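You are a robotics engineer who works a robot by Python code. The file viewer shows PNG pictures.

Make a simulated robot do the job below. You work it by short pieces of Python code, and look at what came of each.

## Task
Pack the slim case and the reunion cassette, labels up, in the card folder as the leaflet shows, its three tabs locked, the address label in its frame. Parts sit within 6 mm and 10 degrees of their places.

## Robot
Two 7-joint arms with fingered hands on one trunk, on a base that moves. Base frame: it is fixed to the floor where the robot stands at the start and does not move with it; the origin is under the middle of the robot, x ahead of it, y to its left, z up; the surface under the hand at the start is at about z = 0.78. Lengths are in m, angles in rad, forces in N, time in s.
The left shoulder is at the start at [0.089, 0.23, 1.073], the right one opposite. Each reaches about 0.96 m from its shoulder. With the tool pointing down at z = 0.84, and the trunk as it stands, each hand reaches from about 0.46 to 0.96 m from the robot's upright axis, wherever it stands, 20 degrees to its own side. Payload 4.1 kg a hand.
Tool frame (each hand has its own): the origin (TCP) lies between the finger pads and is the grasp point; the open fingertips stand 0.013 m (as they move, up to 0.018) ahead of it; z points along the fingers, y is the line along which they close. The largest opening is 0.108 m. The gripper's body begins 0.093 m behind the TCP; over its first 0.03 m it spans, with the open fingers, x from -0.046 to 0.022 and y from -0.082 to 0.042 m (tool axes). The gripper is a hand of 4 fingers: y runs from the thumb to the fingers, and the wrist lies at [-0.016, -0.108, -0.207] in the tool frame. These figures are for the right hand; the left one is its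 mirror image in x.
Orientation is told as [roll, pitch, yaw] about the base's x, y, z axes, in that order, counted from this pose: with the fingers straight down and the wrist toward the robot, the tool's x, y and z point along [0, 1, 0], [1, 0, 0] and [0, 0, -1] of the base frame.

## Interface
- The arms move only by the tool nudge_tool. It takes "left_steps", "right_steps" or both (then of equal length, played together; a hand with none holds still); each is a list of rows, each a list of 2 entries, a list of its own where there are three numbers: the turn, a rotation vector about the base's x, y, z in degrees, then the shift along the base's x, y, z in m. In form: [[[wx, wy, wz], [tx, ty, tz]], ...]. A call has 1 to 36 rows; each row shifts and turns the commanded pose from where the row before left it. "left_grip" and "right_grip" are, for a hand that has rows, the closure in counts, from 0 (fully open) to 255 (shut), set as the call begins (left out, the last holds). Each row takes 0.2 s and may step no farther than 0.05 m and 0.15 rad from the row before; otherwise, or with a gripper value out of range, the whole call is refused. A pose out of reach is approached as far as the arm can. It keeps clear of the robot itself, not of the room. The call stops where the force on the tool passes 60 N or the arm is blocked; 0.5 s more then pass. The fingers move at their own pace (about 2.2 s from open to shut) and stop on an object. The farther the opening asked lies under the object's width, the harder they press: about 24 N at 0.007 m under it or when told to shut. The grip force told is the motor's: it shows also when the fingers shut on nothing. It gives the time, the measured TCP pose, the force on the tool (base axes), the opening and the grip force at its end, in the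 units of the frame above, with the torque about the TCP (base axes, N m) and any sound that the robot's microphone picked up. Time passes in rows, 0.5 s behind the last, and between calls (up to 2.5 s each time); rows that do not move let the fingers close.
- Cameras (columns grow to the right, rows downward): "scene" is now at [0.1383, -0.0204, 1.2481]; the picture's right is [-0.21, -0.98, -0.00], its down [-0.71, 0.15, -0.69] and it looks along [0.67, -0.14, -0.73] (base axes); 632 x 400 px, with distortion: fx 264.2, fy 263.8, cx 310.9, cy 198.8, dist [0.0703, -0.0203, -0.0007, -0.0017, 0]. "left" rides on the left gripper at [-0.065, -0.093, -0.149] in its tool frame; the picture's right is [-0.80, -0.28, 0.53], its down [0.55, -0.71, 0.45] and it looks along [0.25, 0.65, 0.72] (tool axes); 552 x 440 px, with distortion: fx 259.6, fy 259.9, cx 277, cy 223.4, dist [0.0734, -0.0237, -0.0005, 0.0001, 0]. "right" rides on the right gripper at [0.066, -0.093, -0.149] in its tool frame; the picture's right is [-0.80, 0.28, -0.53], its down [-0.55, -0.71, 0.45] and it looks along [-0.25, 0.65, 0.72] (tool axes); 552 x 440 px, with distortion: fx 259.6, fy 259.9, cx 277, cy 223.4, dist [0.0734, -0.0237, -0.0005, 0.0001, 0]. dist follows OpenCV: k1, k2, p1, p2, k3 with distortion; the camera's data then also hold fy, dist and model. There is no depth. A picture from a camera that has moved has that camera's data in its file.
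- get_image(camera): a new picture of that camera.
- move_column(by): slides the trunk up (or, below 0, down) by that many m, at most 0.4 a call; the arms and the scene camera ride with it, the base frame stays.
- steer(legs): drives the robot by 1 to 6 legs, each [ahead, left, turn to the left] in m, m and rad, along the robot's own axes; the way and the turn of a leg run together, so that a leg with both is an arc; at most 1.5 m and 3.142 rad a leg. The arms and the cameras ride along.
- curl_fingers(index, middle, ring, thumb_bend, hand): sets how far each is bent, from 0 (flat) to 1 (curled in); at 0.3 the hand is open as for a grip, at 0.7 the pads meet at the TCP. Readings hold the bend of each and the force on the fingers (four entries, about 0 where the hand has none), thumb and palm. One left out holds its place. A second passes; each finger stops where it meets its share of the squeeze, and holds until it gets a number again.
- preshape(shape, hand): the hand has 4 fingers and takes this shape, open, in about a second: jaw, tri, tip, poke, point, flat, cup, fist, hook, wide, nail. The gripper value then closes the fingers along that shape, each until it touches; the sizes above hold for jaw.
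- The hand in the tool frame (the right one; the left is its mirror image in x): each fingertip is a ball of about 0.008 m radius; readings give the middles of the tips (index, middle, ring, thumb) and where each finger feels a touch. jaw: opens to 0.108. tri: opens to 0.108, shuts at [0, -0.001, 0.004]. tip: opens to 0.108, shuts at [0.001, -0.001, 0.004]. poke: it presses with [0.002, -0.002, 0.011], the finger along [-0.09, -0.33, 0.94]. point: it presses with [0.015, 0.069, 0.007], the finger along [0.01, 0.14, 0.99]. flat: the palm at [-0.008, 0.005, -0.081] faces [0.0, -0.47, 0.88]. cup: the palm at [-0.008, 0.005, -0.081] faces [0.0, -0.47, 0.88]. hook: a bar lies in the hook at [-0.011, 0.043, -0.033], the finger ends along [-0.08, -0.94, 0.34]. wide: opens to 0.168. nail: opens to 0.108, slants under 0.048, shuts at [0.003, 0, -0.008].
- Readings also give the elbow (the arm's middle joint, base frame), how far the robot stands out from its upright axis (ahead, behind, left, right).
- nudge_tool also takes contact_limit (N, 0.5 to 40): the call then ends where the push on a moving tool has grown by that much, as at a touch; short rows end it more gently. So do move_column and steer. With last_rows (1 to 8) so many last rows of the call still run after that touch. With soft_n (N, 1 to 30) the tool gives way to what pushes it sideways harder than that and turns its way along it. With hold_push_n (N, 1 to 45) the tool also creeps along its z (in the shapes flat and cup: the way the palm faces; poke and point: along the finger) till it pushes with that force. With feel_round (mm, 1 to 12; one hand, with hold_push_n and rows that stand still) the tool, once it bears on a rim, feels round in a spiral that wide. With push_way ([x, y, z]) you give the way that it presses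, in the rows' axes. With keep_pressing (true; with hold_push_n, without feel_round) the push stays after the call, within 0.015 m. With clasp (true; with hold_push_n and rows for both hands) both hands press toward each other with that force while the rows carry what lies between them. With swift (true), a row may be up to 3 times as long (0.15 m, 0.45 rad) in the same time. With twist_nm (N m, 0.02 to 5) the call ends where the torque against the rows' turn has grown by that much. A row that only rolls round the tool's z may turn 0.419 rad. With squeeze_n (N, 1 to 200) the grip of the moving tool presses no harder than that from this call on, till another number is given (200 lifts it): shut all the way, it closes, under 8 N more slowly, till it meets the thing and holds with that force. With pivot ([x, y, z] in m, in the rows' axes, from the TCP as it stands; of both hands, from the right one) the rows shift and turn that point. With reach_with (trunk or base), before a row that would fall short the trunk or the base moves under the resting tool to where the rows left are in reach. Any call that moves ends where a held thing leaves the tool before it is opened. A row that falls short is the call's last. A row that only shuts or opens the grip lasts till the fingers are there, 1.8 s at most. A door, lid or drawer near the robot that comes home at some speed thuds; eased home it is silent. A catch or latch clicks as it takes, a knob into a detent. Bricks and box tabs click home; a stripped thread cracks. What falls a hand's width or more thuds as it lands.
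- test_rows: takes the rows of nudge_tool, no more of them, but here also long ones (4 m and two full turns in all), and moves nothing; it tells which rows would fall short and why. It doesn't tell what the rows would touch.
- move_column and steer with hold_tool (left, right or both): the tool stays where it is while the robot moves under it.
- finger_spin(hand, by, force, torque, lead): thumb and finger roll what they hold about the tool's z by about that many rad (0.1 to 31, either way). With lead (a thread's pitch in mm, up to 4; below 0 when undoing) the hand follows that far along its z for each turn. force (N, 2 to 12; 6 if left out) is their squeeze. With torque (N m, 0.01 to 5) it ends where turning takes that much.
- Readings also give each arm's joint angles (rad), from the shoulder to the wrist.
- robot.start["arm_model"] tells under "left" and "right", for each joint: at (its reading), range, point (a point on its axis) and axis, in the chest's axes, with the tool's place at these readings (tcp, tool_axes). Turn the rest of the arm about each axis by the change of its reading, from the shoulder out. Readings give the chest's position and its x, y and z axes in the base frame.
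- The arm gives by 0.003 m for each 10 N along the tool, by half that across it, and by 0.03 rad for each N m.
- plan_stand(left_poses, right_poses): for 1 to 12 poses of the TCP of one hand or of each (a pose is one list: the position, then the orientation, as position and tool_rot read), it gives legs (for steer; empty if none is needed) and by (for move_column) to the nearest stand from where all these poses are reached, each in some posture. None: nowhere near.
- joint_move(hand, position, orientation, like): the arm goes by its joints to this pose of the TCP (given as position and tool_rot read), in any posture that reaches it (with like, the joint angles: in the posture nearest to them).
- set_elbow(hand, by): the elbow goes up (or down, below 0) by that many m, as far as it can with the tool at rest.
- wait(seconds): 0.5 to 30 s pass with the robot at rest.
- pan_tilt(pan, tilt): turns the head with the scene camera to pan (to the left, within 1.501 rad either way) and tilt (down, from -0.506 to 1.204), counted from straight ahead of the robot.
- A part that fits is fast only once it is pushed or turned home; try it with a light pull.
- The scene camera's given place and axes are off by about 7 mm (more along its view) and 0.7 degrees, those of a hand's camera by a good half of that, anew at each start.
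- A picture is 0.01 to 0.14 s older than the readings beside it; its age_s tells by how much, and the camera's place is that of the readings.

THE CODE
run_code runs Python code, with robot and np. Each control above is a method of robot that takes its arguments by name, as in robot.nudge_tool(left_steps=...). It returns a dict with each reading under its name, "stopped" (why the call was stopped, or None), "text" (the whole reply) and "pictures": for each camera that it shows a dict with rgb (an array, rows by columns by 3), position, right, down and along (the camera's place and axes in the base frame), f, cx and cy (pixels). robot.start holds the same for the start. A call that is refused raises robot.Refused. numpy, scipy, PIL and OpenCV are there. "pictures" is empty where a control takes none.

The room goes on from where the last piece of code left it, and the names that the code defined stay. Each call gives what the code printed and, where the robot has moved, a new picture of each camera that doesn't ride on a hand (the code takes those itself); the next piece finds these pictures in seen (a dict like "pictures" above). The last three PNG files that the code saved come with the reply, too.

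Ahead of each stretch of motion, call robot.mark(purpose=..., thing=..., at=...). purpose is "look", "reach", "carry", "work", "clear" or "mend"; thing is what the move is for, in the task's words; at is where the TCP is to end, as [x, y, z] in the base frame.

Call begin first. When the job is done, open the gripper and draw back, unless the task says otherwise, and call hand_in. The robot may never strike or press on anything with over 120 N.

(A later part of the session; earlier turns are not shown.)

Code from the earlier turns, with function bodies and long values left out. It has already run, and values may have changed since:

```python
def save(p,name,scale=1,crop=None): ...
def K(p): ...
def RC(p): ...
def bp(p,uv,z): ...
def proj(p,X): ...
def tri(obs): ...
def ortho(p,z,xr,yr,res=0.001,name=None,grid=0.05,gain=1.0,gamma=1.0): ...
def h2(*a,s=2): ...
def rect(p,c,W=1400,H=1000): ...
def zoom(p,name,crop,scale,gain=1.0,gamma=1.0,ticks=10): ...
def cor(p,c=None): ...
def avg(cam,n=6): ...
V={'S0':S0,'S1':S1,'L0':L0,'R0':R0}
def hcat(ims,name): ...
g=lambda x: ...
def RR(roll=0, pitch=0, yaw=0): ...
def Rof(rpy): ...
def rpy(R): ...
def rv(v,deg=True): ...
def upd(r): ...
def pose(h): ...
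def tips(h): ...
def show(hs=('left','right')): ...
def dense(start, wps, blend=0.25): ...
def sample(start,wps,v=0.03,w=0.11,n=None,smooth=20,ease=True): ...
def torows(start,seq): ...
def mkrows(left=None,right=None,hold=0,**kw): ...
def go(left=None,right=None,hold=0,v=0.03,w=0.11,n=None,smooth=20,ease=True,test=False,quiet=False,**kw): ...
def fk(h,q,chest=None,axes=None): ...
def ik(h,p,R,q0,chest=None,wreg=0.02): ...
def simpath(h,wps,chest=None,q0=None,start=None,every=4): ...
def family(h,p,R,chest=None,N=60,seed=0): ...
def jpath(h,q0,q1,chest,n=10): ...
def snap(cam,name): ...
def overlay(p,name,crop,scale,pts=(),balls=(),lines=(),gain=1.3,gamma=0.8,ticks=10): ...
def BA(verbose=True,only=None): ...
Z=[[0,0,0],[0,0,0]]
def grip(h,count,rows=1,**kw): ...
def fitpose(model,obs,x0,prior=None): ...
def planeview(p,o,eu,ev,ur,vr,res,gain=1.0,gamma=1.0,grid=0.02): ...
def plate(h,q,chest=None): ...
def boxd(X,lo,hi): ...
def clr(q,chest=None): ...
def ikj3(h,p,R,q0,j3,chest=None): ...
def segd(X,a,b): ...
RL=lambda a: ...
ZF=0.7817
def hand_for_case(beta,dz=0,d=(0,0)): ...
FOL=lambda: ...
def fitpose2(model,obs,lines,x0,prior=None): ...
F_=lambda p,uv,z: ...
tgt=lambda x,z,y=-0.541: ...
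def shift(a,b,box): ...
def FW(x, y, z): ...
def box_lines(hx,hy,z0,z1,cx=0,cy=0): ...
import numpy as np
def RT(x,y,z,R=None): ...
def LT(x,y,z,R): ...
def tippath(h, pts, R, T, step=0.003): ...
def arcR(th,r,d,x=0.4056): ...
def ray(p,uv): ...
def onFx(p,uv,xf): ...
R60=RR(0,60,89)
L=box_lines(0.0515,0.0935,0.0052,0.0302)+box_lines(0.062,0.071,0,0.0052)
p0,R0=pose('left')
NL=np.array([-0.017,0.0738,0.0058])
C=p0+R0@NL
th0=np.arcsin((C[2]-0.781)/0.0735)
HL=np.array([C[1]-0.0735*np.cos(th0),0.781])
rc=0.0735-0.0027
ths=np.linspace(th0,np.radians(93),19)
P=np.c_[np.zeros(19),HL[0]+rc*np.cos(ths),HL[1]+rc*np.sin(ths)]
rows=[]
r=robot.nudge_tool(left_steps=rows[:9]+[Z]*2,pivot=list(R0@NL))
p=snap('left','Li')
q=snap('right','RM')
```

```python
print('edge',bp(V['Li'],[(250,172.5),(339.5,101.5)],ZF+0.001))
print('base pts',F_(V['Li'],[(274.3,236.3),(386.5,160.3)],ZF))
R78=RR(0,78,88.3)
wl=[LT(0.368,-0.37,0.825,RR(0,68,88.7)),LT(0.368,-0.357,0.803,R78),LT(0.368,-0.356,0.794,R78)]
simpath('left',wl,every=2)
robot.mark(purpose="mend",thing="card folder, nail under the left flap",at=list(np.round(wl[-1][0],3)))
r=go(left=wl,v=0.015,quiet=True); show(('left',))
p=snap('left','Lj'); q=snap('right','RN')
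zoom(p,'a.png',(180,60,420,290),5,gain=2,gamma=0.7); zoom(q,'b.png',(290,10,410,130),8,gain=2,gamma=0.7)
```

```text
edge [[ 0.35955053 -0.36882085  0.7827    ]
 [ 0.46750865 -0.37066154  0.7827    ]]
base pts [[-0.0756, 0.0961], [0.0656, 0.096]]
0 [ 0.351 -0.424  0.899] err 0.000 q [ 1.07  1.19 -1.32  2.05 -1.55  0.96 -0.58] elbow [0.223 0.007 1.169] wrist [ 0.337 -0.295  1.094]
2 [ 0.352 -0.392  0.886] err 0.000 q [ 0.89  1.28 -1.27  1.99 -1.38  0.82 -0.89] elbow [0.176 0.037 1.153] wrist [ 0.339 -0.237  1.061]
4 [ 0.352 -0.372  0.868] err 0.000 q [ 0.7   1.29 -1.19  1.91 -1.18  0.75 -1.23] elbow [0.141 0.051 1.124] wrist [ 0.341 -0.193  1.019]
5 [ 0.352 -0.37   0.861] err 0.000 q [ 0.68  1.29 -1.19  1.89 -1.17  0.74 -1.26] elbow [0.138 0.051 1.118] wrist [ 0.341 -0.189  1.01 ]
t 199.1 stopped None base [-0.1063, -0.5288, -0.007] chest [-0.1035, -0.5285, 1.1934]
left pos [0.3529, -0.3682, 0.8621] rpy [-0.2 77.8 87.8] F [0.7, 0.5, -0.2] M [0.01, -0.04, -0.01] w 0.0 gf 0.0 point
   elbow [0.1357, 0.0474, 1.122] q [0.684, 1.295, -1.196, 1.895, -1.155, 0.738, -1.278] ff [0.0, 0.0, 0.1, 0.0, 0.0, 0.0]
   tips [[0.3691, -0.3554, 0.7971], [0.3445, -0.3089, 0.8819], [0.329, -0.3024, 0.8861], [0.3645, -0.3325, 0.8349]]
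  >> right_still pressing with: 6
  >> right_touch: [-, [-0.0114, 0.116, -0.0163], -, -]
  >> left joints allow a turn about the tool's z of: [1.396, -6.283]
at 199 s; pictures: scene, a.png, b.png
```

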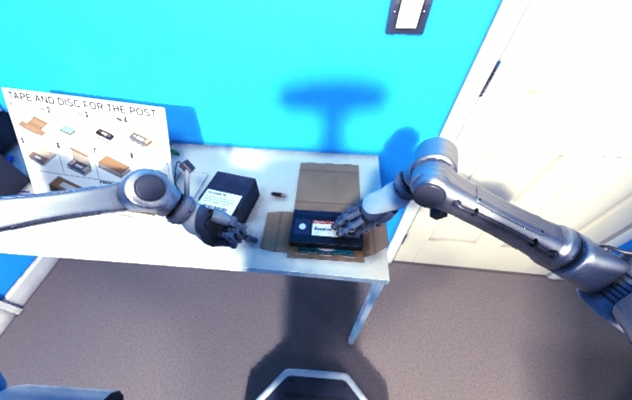

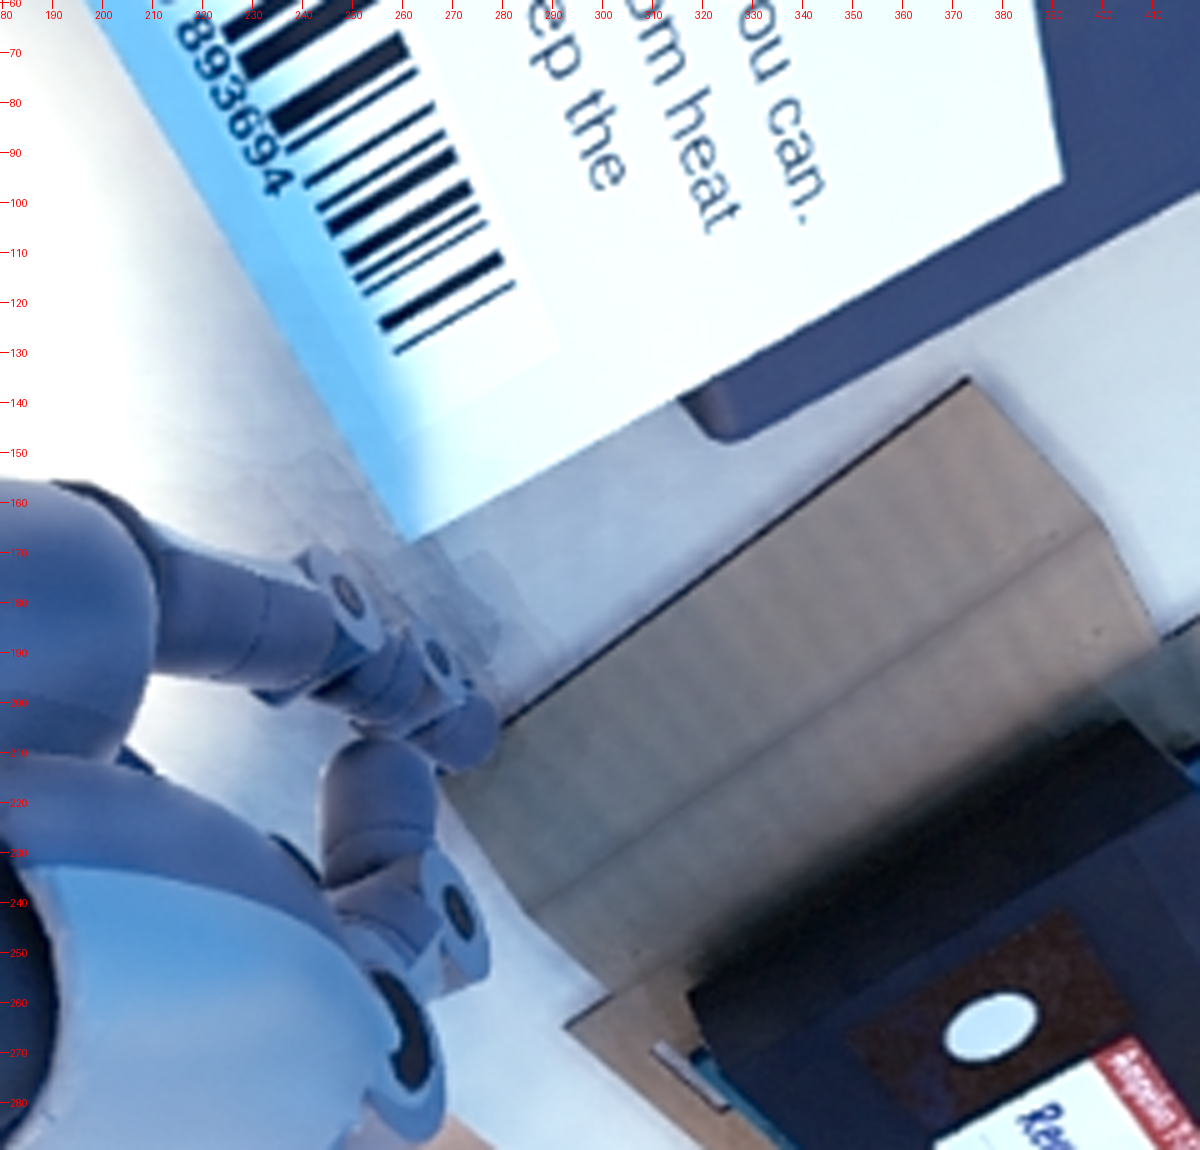

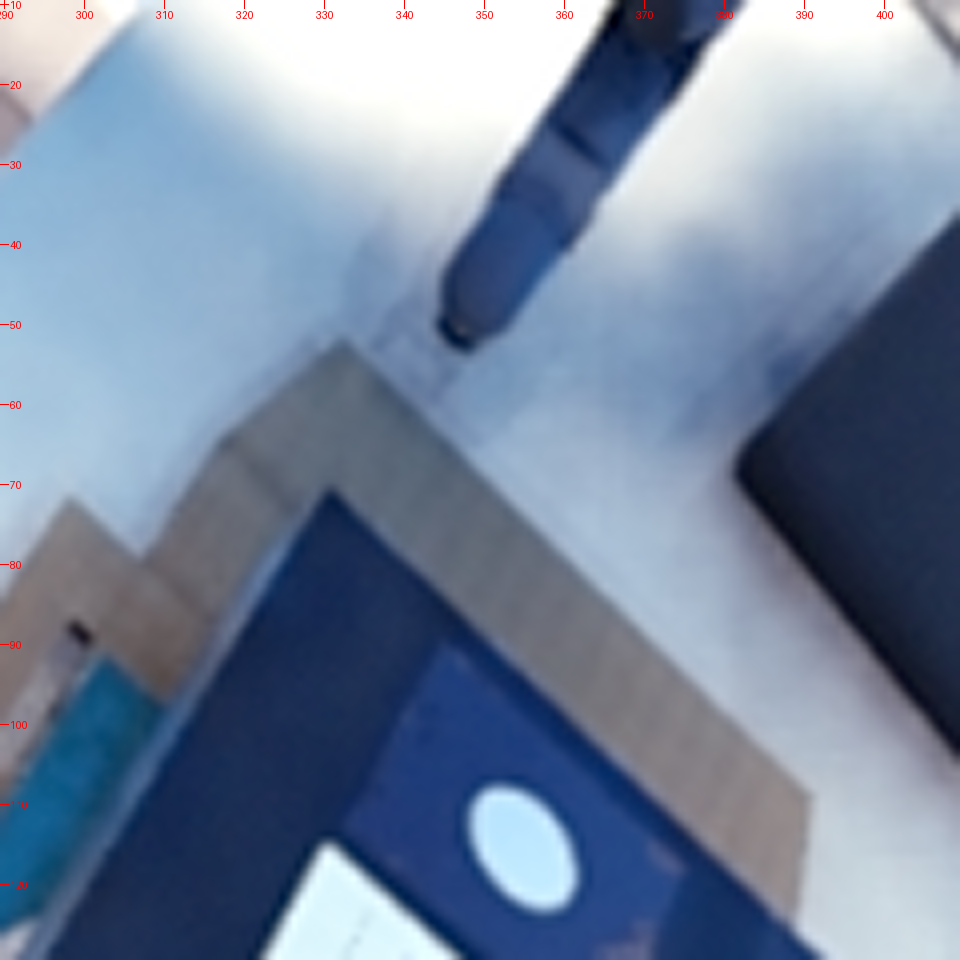

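```python
r=robot.nudge_tool(right_steps=[Z]*2,hold_push_n=11,push_way=[0,0,-1],keep_pressing=True); upd(r)
robot.mark(purpose="work",thing="card folder, nail under the left flap",at=list(np.round(LT(0.368,-0.366,0.7875,R78)[0],3)))
rows=[[[0,0,0],[0,-0.0005,-0.003]]]*2+[Z]*3+[[[0,0,0],[0,-0.0015,0]]]*4+[[[0,0,0],[0,-0.001,0]]]*3+[Z]*3
r=robot.nudge_tool(left_steps=rows,hold_push_n=3,push_way=[0,0,-1],keep_pressing=True); upd(r); show()
print(r['left_fingertips'][0],np.array(r['left_touch'][0])-r['left_fingertips'][0])
p=snap('left','Lk'); q=snap('right','RO')
zoom(p,'a.png',(220,130,400,290),6,gain=2,gamma=0.7); zoom(q,'b.png',(290,10,410,130),8,gain=2,gamma=0.7)
```

```text
t 203.5 stopped None base [-0.1063, -0.5288, -0.007] chest [-0.1052, -0.5287, 1.1941]
left pos [0.3535, -0.3791, 0.8532] rpy [-0.7 77.5 87.1] F [0.5, 0.6, 6.5] M [0.18, -0.03, 0.01] w 0.0 gf 0.1 point
   elbow [0.1427, 0.043, 1.1156] q [0.693, 1.267, -1.211, 1.888, -1.192, 0.724, -1.244] ff [5.7, 0.0, 0.0, 0.0, 0.0, 0.0]
   tips [[0.3699, -0.366, 0.7883], [0.3451, -0.3199, 0.8733], [0.3297, -0.3134, 0.8776], [0.3652, -0.3433, 0.8262]]
right pos [0.3917, -0.6765, 0.8221] rpy [-0.3 12.9 88.9] F [-0.1, -2.0, 10.7] M [1.22, -0.13, 0.06] w 0.0 gf 0.0 flat
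   elbow [0.1923, -1.0025, 0.9864] q [0.621, 0.784, -0.777, 2.143, 1.192, -1.445, -0.372] ff [0.0, 10.8, 0.1, 0.1, 0.0, 0.0]
   tips [[0.3814, -0.573, 0.8215], [0.4064, -0.5604, 0.8173], [0.4281, -0.5717, 0.8206], [0.3781, -0.6171, 0.8395]]
  >> left_mean force: [-0.57, 1.61, 4.7]
  >> left_still pressing with: 3
  >> left_touch: [[-0.0122, 0.0739, 0.0055], -, -, -]
  >> right_mean force: [0.09, -0.88, 10.91]
  >> right_still pressing with: 11
  >> right_touch: [-, [-0.0122, 0.1161, -0.017], -, -]
  >> left joints allow a turn about the tool's z of: [1.396, -6.283]
[-0.0157, 0.0664, 0.0007] [0.0035 0.0075 0.0048]
at 203 s; pictures: scene, a.png, b.png
```

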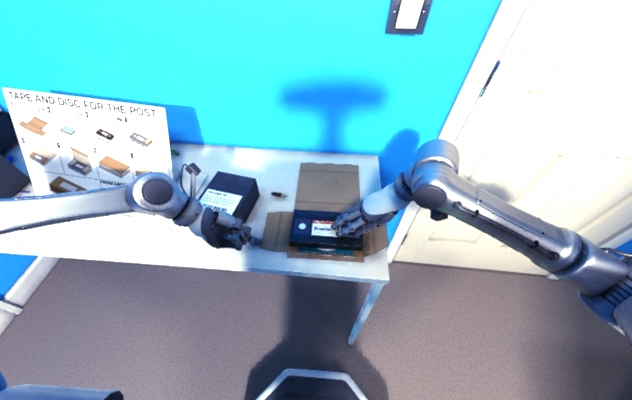

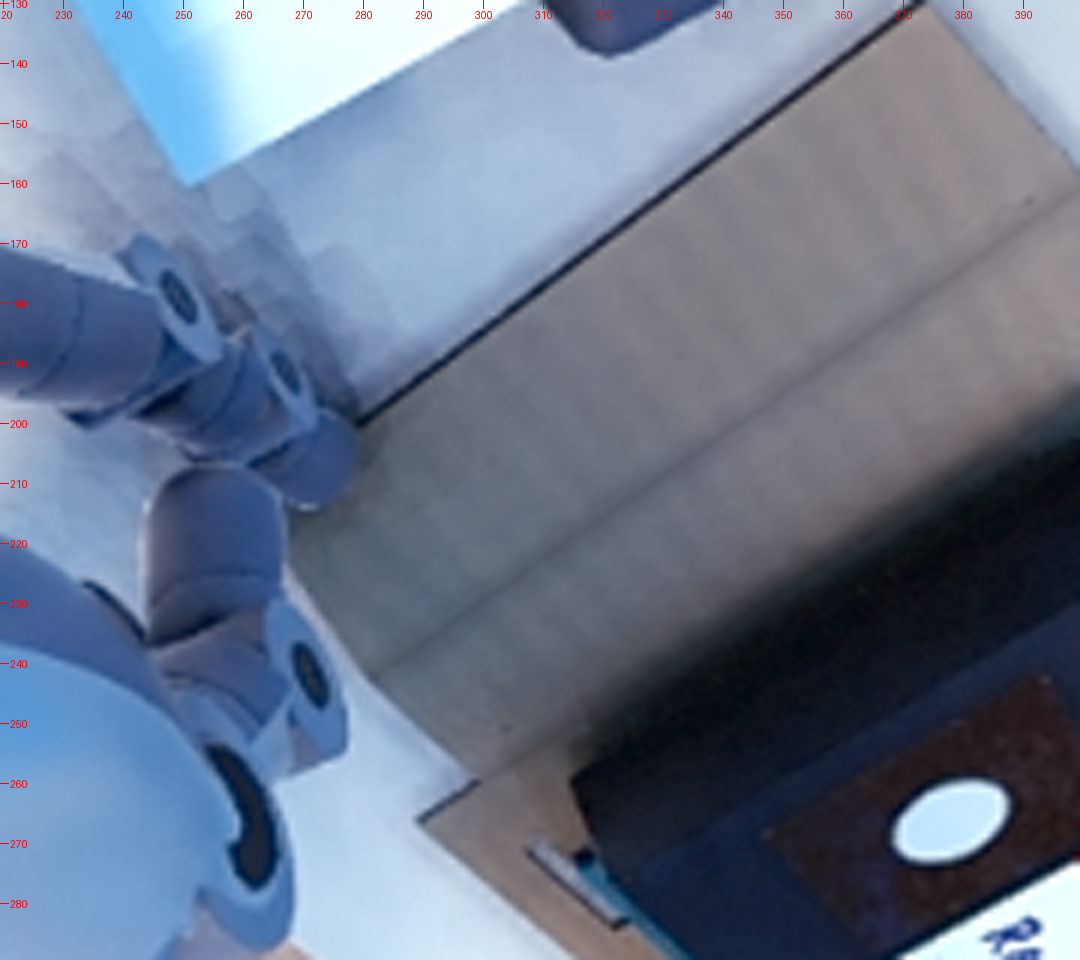

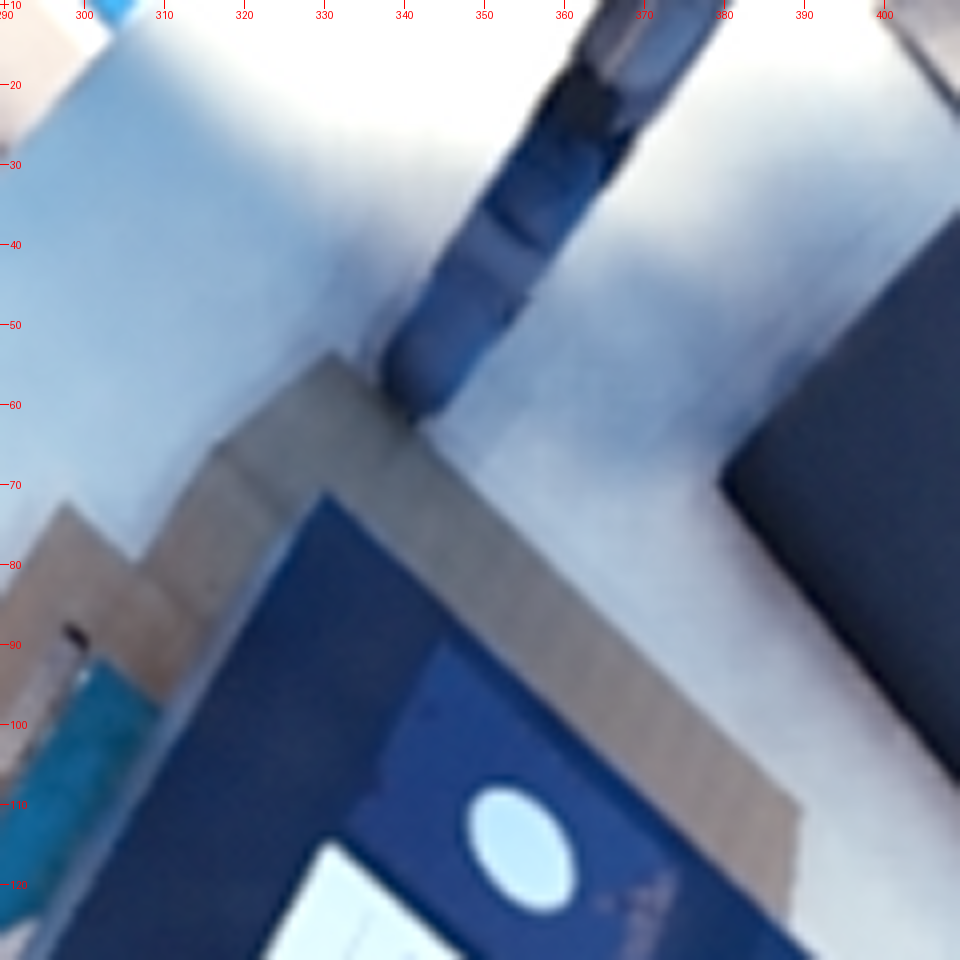

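```python
rows=[[[0,0,0],[0,-0.001,0]]]*2+[Z]*4
r=robot.nudge_tool(left_steps=rows,hold_push_n=3,push_way=[0,0,-1],keep_pressing=True); upd(r); show(('left',))
print(r['left_fingertips'][0],np.array(r['left_touch'][0])-r['left_fingertips'][0])
p=snap('left','Ll'); q=snap('right','RP')
zoom(p,'a.png',(220,130,400,290),6,gain=2,gamma=0.7); zoom(q,'b.png',(290,10,410,130),8,gain=2,gamma=0.7)
print(shift(V['Lk'],V['Ll'],(300,130,400,290)) if True else '')
```

```text
t 205.2 stopped None base [-0.1063, -0.5288, -0.007] chest [-0.105, -0.5284, 1.194]
left pos [0.3524, -0.3796, 0.8552] rpy [-0.6 77.4 87.3] F [0.3, 2.1, 1.8] M [0.19, 0.01, 0.01] w 0.1037 gf 0.1 point
   elbow [0.1451, 0.0429, 1.1194] q [0.7, 1.265, -1.215, 1.892, -1.197, 0.724, -1.232] ff [3.6, 0.0, 0.0, 0.1, 0.0, 0.0]
   tips [[0.3685, -0.3643, 0.787], [0.344, -0.3204, 0.8754], [0.3286, -0.314, 0.8796], [0.3641, -0.3438, 0.8283]]
  >> left_mean force: [-0.51, 2.35, 4.5]
  >> left_still pressing with: 3
  >> left_touch: [[-0.0119, 0.0756, 0.0048], -, -, -]
  >> right_mean force: [-0.04, -0.77, 11.08]
  >> right_still pressing with: 11
  >> right_touch: [-, [-0.0121, 0.1161, -0.0161], -, -]
  >> left joints allow a turn about the tool's z of: [1.396, -6.283]
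[-0.0154, 0.0701, -0.0006] [0.0035 0.0055 0.0054]
[-1.32 -1.56]
at 205 s; pictures: scene, a.png, b.png
```

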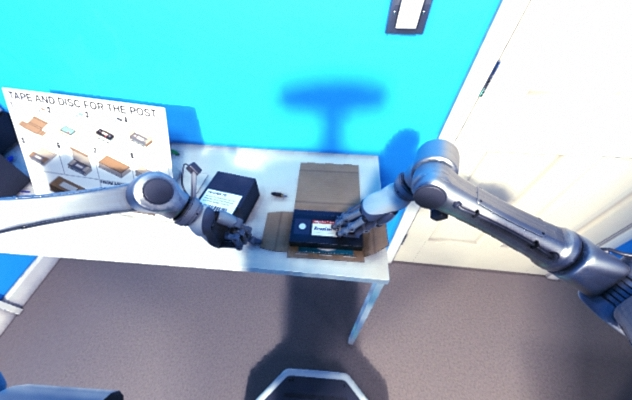

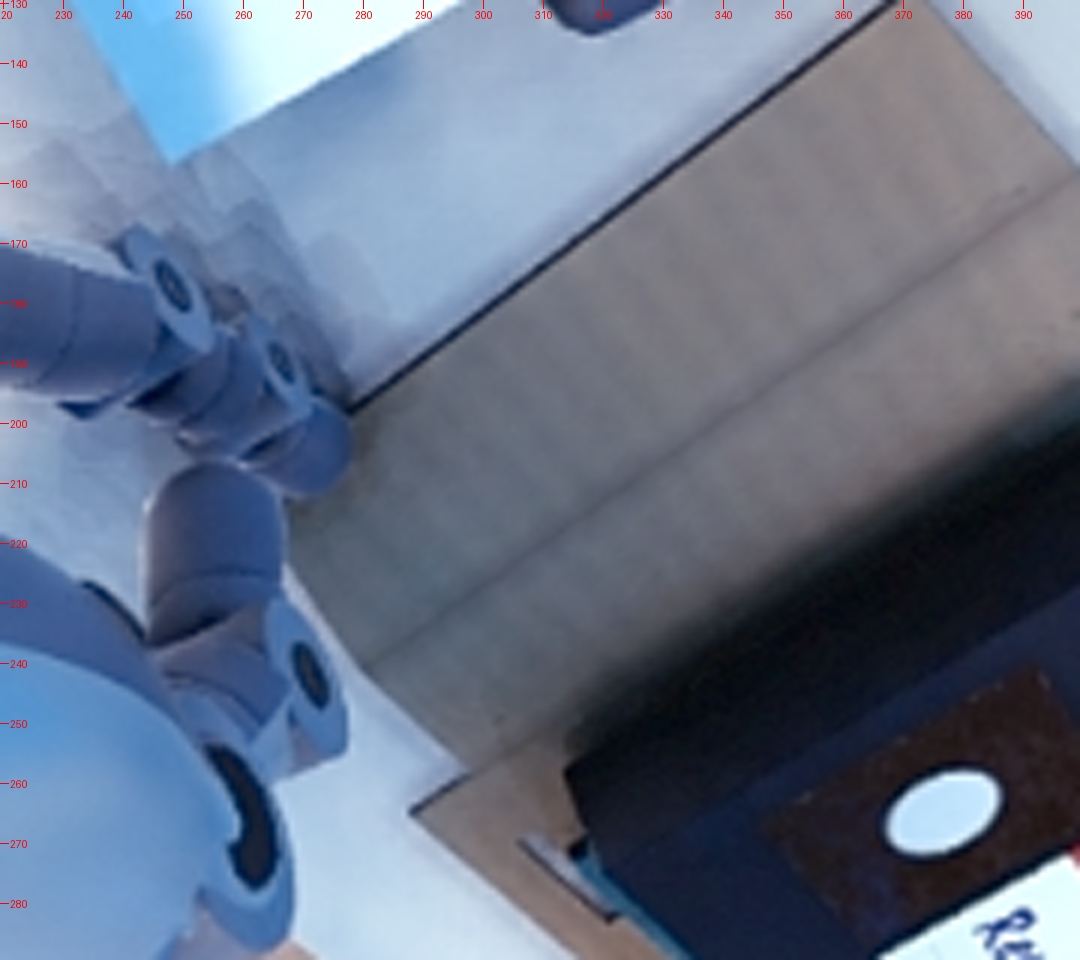

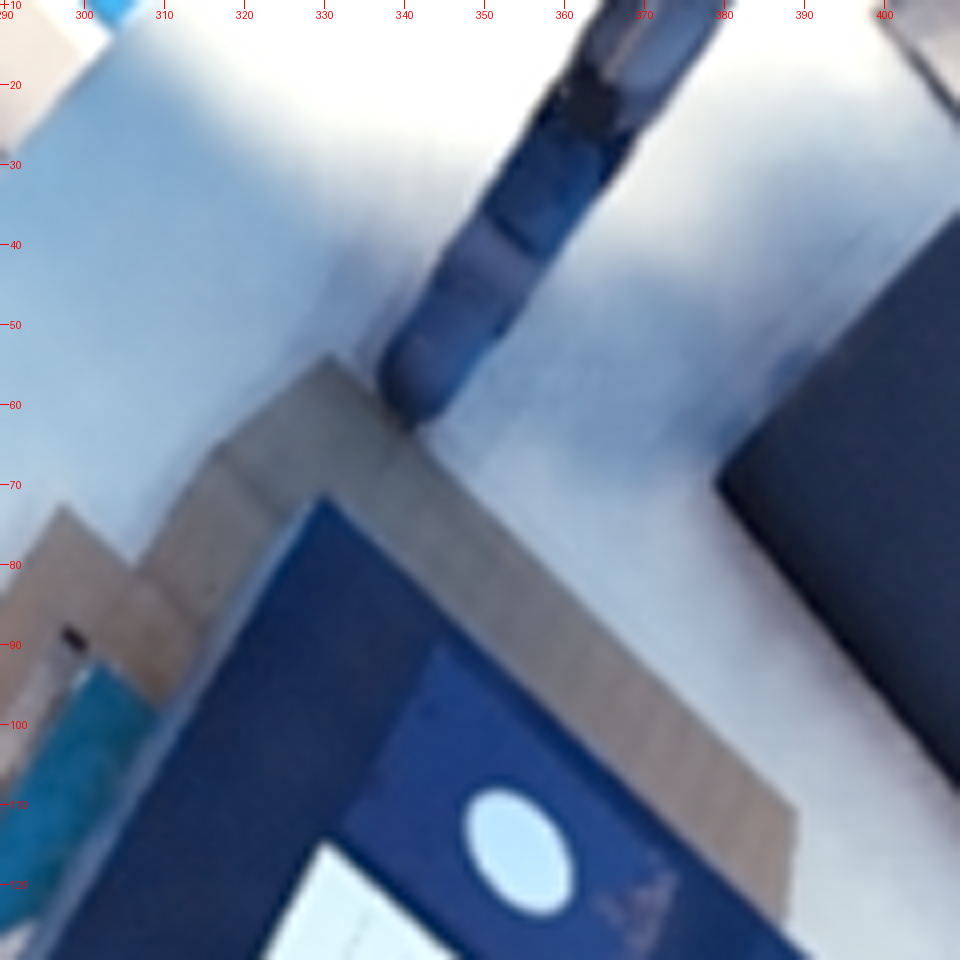

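```python
for k,ball,e in [('Lg',(270.3,204.3),[(278,197),(372.5,128.5)]),('Lh',(271,204.7),[(279.5,198.5),(373.5,129.5)]),('Lk',(271.3,206.3),[(280,200.7),(373,130.5)]),('Ll',(270,204.3),[(278,198.5),(369,130.3)])]:
    p=V[k]; st=p['st']; R=Rof(st['left_tool_rot']); tp=np.array(st['left_position'])+R@np.array(st['left_fingertips'][0])
    zt=0.7817 if k!='Lh' else 0.7925
    zb=zt+0.0066
    B=bp(p,[ball],zb)[0]; E=bp(p,e,zt); ye=np.interp(B[0],E[:,0],E[:,1]) if B[0]>E[0,0] else E[0,1]+(B[0]-E[0,0])*(E[1,1]-E[0,1])/(E[1,0]-E[0,0])
    print(k,'tip',np.round(tp,4),proj(p,tp).round(1),'ball',B.round(4),'edge y',round(ye,4),'ahead',round(B[1]-ye,4))
zoom(V['LO'],'a.png',(400,205,470,275),14,gain=3,gamma=0.7)
zoom(V['R4'],'b.png',(225,340,290,405),14,gain=3,gamma=0.7)
zoom(V['RN'],'c.png',(330,30,370,65),24,gain=2.5,gamma=0.7)
```

```text
Lg tip [ 0.3686 -0.3637  0.7899] [[267.5 203.1]] ball [ 0.3695 -0.3664  0.7883] edge y -0.3666 ahead 0.0002
Lh tip [ 0.3683 -0.3686  0.8007] [[270.9 205.3]] ball [ 0.3683 -0.3686  0.7991] edge y -0.3702 ahead 0.0016
Lk tip [ 0.3699 -0.366   0.7883] [[273.  204.6]] ball [ 0.3678 -0.3663  0.7883] edge y -0.371 ahead 0.0047
Ll tip [ 0.3685 -0.3643  0.787 ] [[268.8 202.2]] ball [ 0.3683 -0.3658  0.7883] edge y -0.3699 ahead 0.004
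at 205 s; pictures: a.png, b.png, c.png
```

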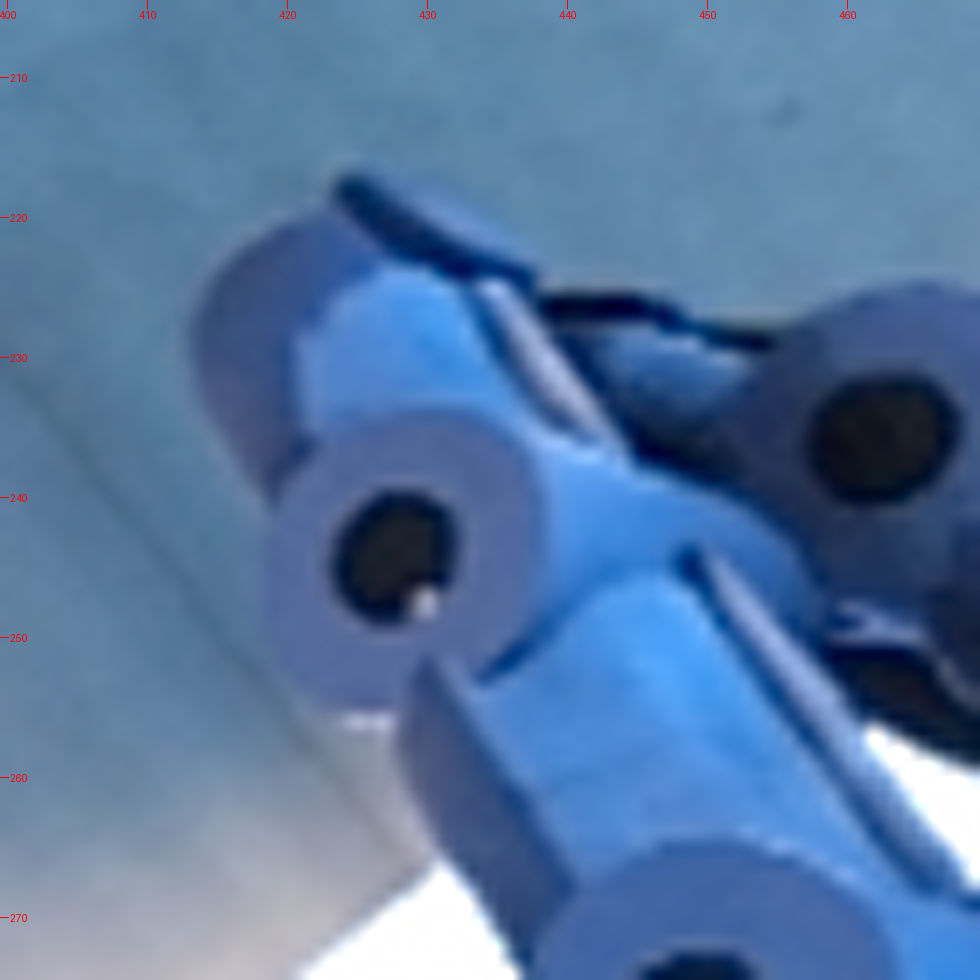

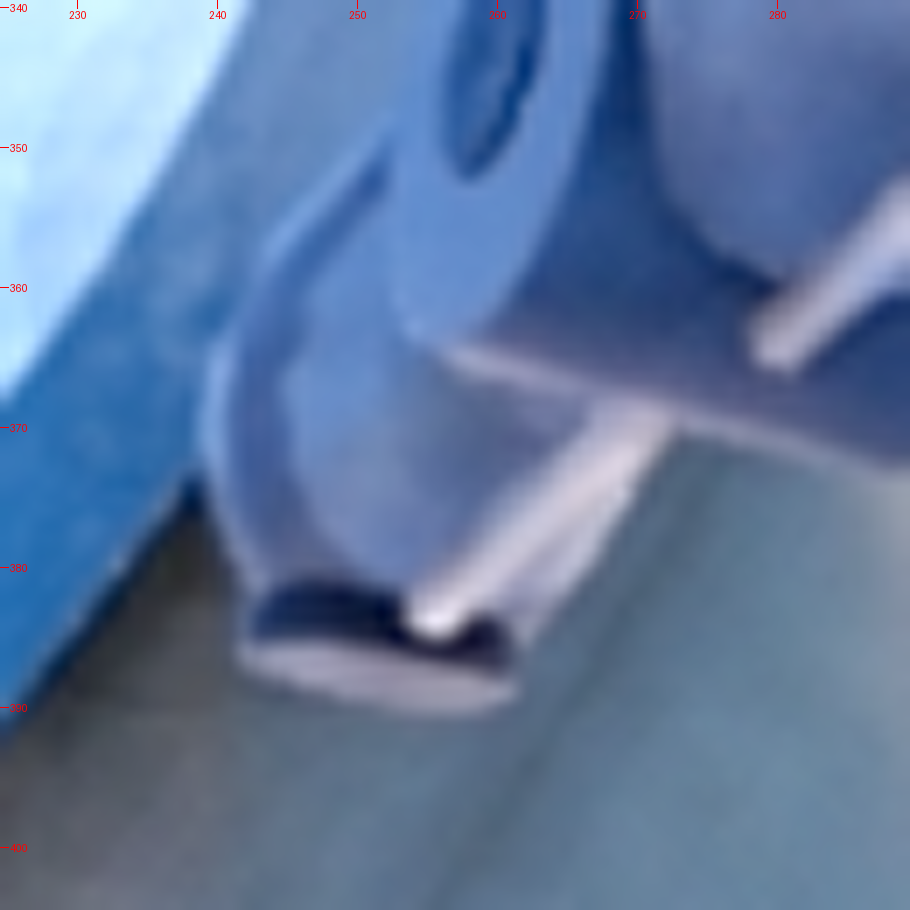

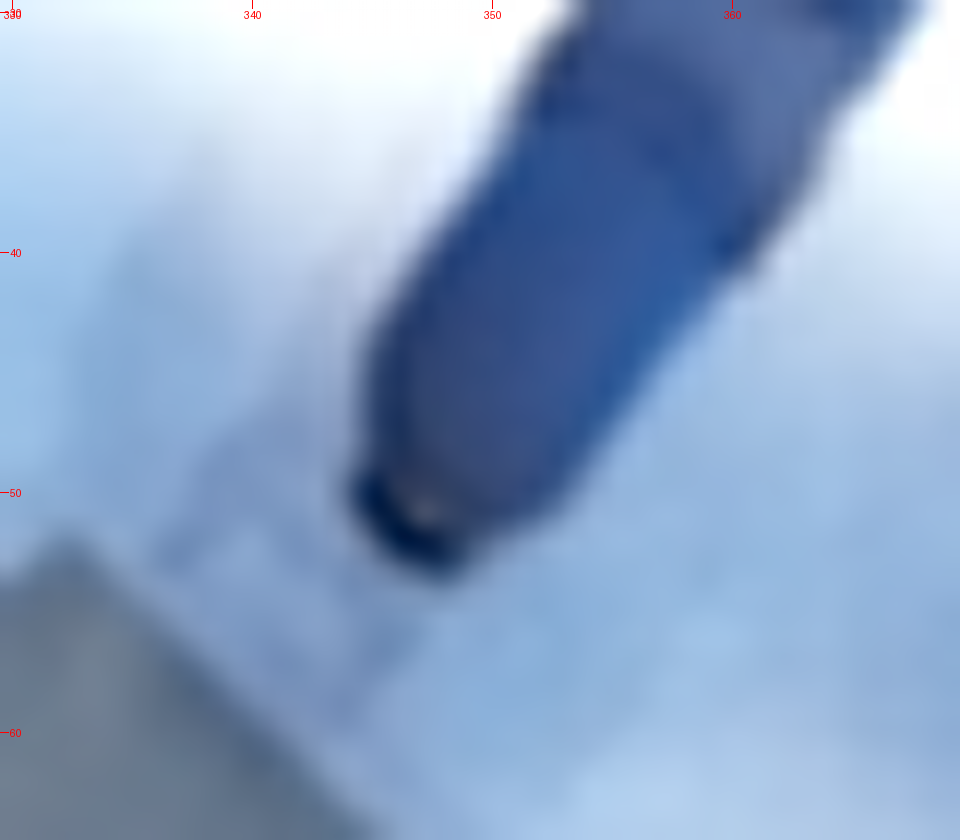

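```python
r=robot.nudge_tool(right_steps=[Z]*4,hold_push_n=18,push_way=[0,0,-1],keep_pressing=True); upd(r)
robot.mark(purpose="work",thing="card folder, lift the left flap",at=list(np.round(LT(0.368,-0.372,0.795,R78)[0],3)))
rows=[Z]*4+[[[0,0,0],[0,-0.0004,0.001]]]*6+[Z]*3
r=robot.nudge_tool(left_steps=rows,hold_push_n=6.5,push_way=[0,-1,0]); upd(r); show()
print(r['left_fingertips'][0],r.get('left_touch'))
p=snap('left','Lm'); q=snap('right','RQ')
zoom(p,'a.png',(220,130,400,290),6,gain=2,gamma=0.7); zoom(q,'b.png',(290,10,410,130),8,gain=2,gamma=0.7)
```

```text
t 209.6 stopped None base [-0.1063, -0.5287, -0.007] chest [-0.1058, -0.528, 1.1938]
left pos [0.3519, -0.3815, 0.8601] rpy [-0.1 76.7 88.1] F [1.1, 8.6, 0.0] M [0.61, -0.03, 0.16] w 0.0 gf 0.1 point
   elbow [0.1477, 0.046, 1.122] q [0.719, 1.271, -1.218, 1.908, -1.22, 0.73, -1.189] ff [8.8, 0.0, 0.1, 0.0, 0.0, 0.0]
   tips [[0.3672, -0.3669, 0.794], [0.3432, -0.3227, 0.8811], [0.3277, -0.3163, 0.8854], [0.3633, -0.3452, 0.8336]]
right pos [0.3919, -0.675, 0.8192] rpy [-0.6 11.7 89. ] F [-1.2, -1.3, 17.8] M [2.04, -0.23, 0.01] w 0.0 gf 0.0 flat
   elbow [0.1875, -1.0033, 0.9859] q [0.606, 0.785, -0.77, 2.142, 1.192, -1.419, -0.389] ff [0.4, 17.5, 0.0, 0.0, 0.0, 0.1]
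   tips [[0.3813, -0.5728, 0.8194], [0.4053, -0.5577, 0.8165], [0.4283, -0.5709, 0.8194], [0.378, -0.6161, 0.8378]]
  >> left_mean force: [0.28, 7.42, 0.01]
  >> left_touch: [[-0.0196, 0.0736, 0.0047], -, -, -]
  >> right_mean force: [-0.46, -1.91, 17.12]
  >> right_still pressing with: 18
  >> right_touch: [[0.0121, 0.1005, -0.014], [-0.0105, 0.1161, -0.0163], -, -]
  >> left joints allow a turn about the tool's z of: [1.396, -6.283]
[-0.0148, 0.0678, 0.0006] [[-0.0196, 0.0736, 0.0047], None, None, None]
at 210 s; pictures: scene, a.png, b.png
```

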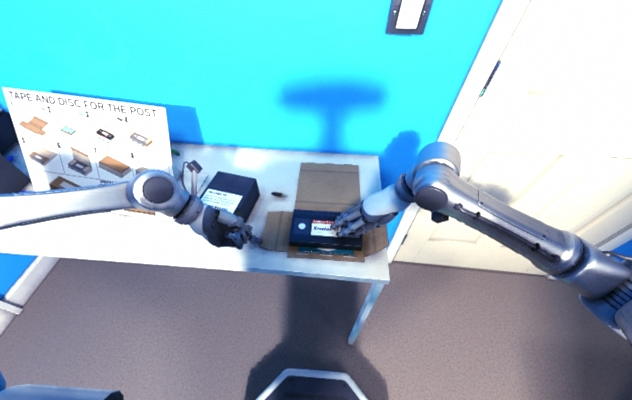

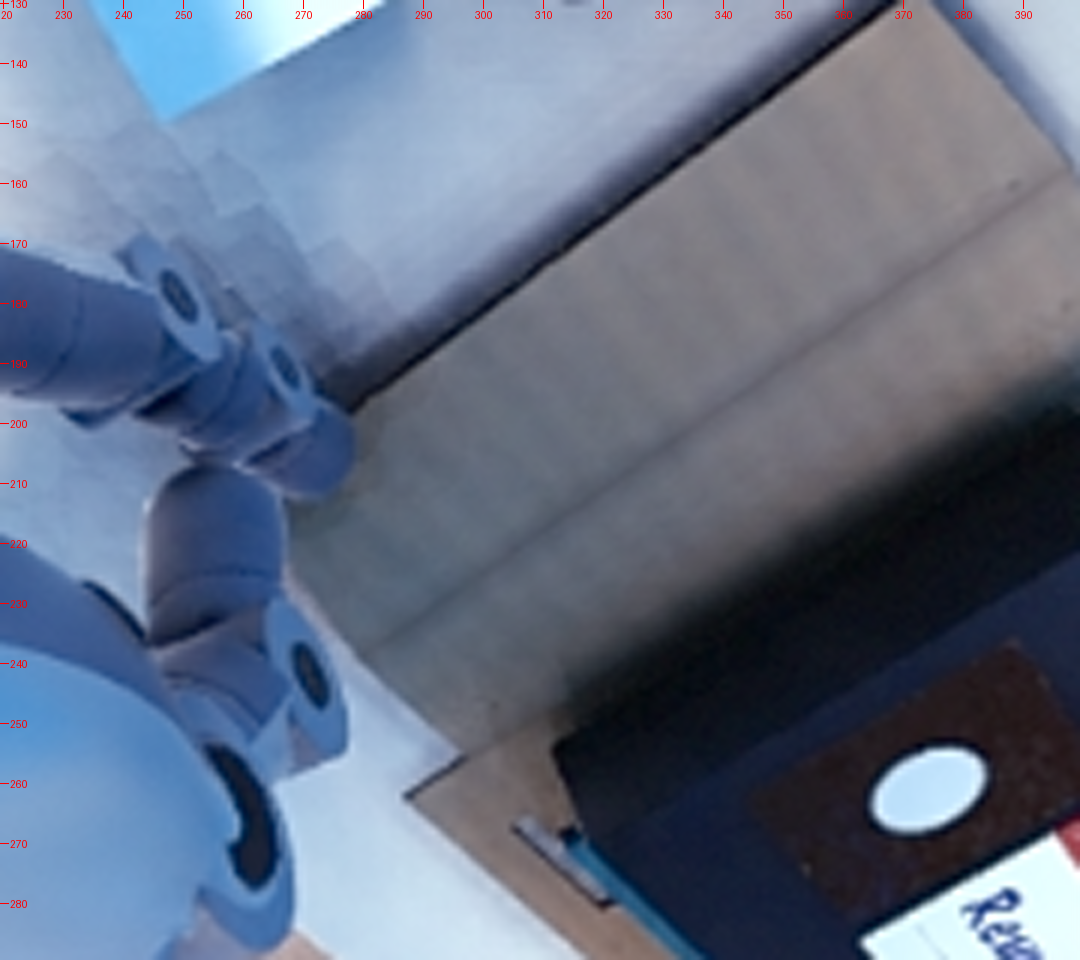

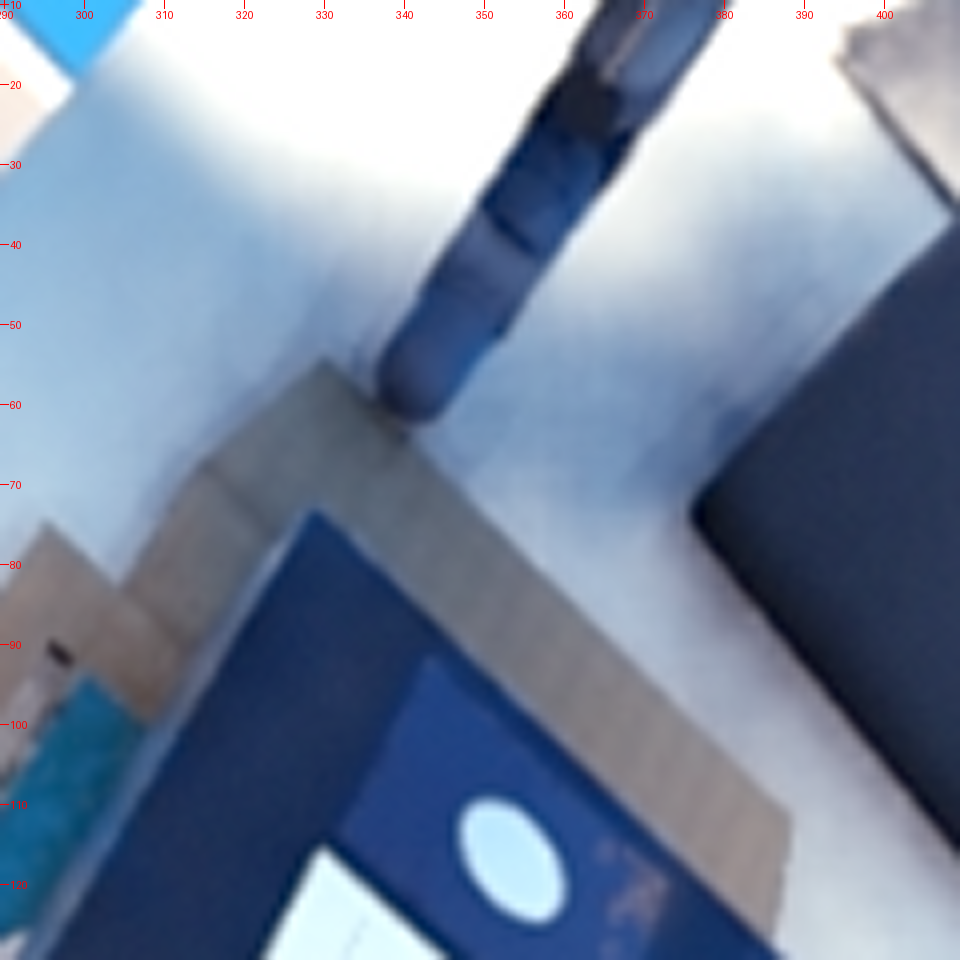

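```python
p0,R0=pose('left')
NL=np.array([-0.0196,0.0738,0.0052]); C=p0+R0@NL
th0=np.radians(4); H=np.array([C[0],C[1]-0.0735*np.cos(th0),C[2]-0.0735*np.sin(th0)]); print(C,H)
robot.mark(purpose="work",thing="card folder, left side wall",at=list(np.round(H+rv([56,0,0])@(p0-H),3)))
a=np.radians(18)
r=robot.nudge_tool(left_steps=[[[3,0,0],[0,0,0]]]+[[[5,0,0],[0,0,0]]]*5,pivot=list(H-p0),hold_push_n=7,push_way=[0,-np.cos(a),-np.sin(a)]); upd(r); show(('left',))
print(r['left_fingertips'][0],r.get('left_touch'))
p=snap('left','Ln'); q=snap('right','RR')
zoom(p,'a.png',(200,100,440,330),5,gain=2,gamma=0.7); zoom(q,'b.png',(280,0,440,160),7,gain=2,gamma=0.7)
```

```text
[ 0.37189343 -0.37014546  0.78710016] [ 0.37189343 -0.44346641  0.78197306]
t 211.3 stopped None base [-0.1063, -0.5287, -0.007] chest [-0.1036, -0.5299, 1.1955]
left pos [0.3529, -0.4257, 0.8821] rpy [ 1.3 50.1 89.4] F [0.7, -0.4, 0.3] M [-0.04, -0.03, 0.01] w 0.1036 gf 0.1 point
   elbow [0.2552, -0.0258, 1.1733] q [1.155, 1.094, -1.363, 2.035, -1.653, 1.129, -0.431] ff [0.1, 0.0, 0.1, 0.0, 0.1, 0.0]
   tips [[0.369, -0.3835, 0.8306], [0.3443, -0.3824, 0.9272], [0.3288, -0.3787, 0.9339], [0.3644, -0.3814, 0.8746]]
  >> right_still pressing with: 18
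  >> right_touch: [-, [-0.0116, 0.116, -0.0171], [-0.0347, 0.1023, -0.0139], -]
  >> left joints allow a turn about the tool's z of: [4.014, -6.283]
[-0.0156, 0.0667, 0.0001] None
at 211 s; pictures: scene, a.png, b.png
```

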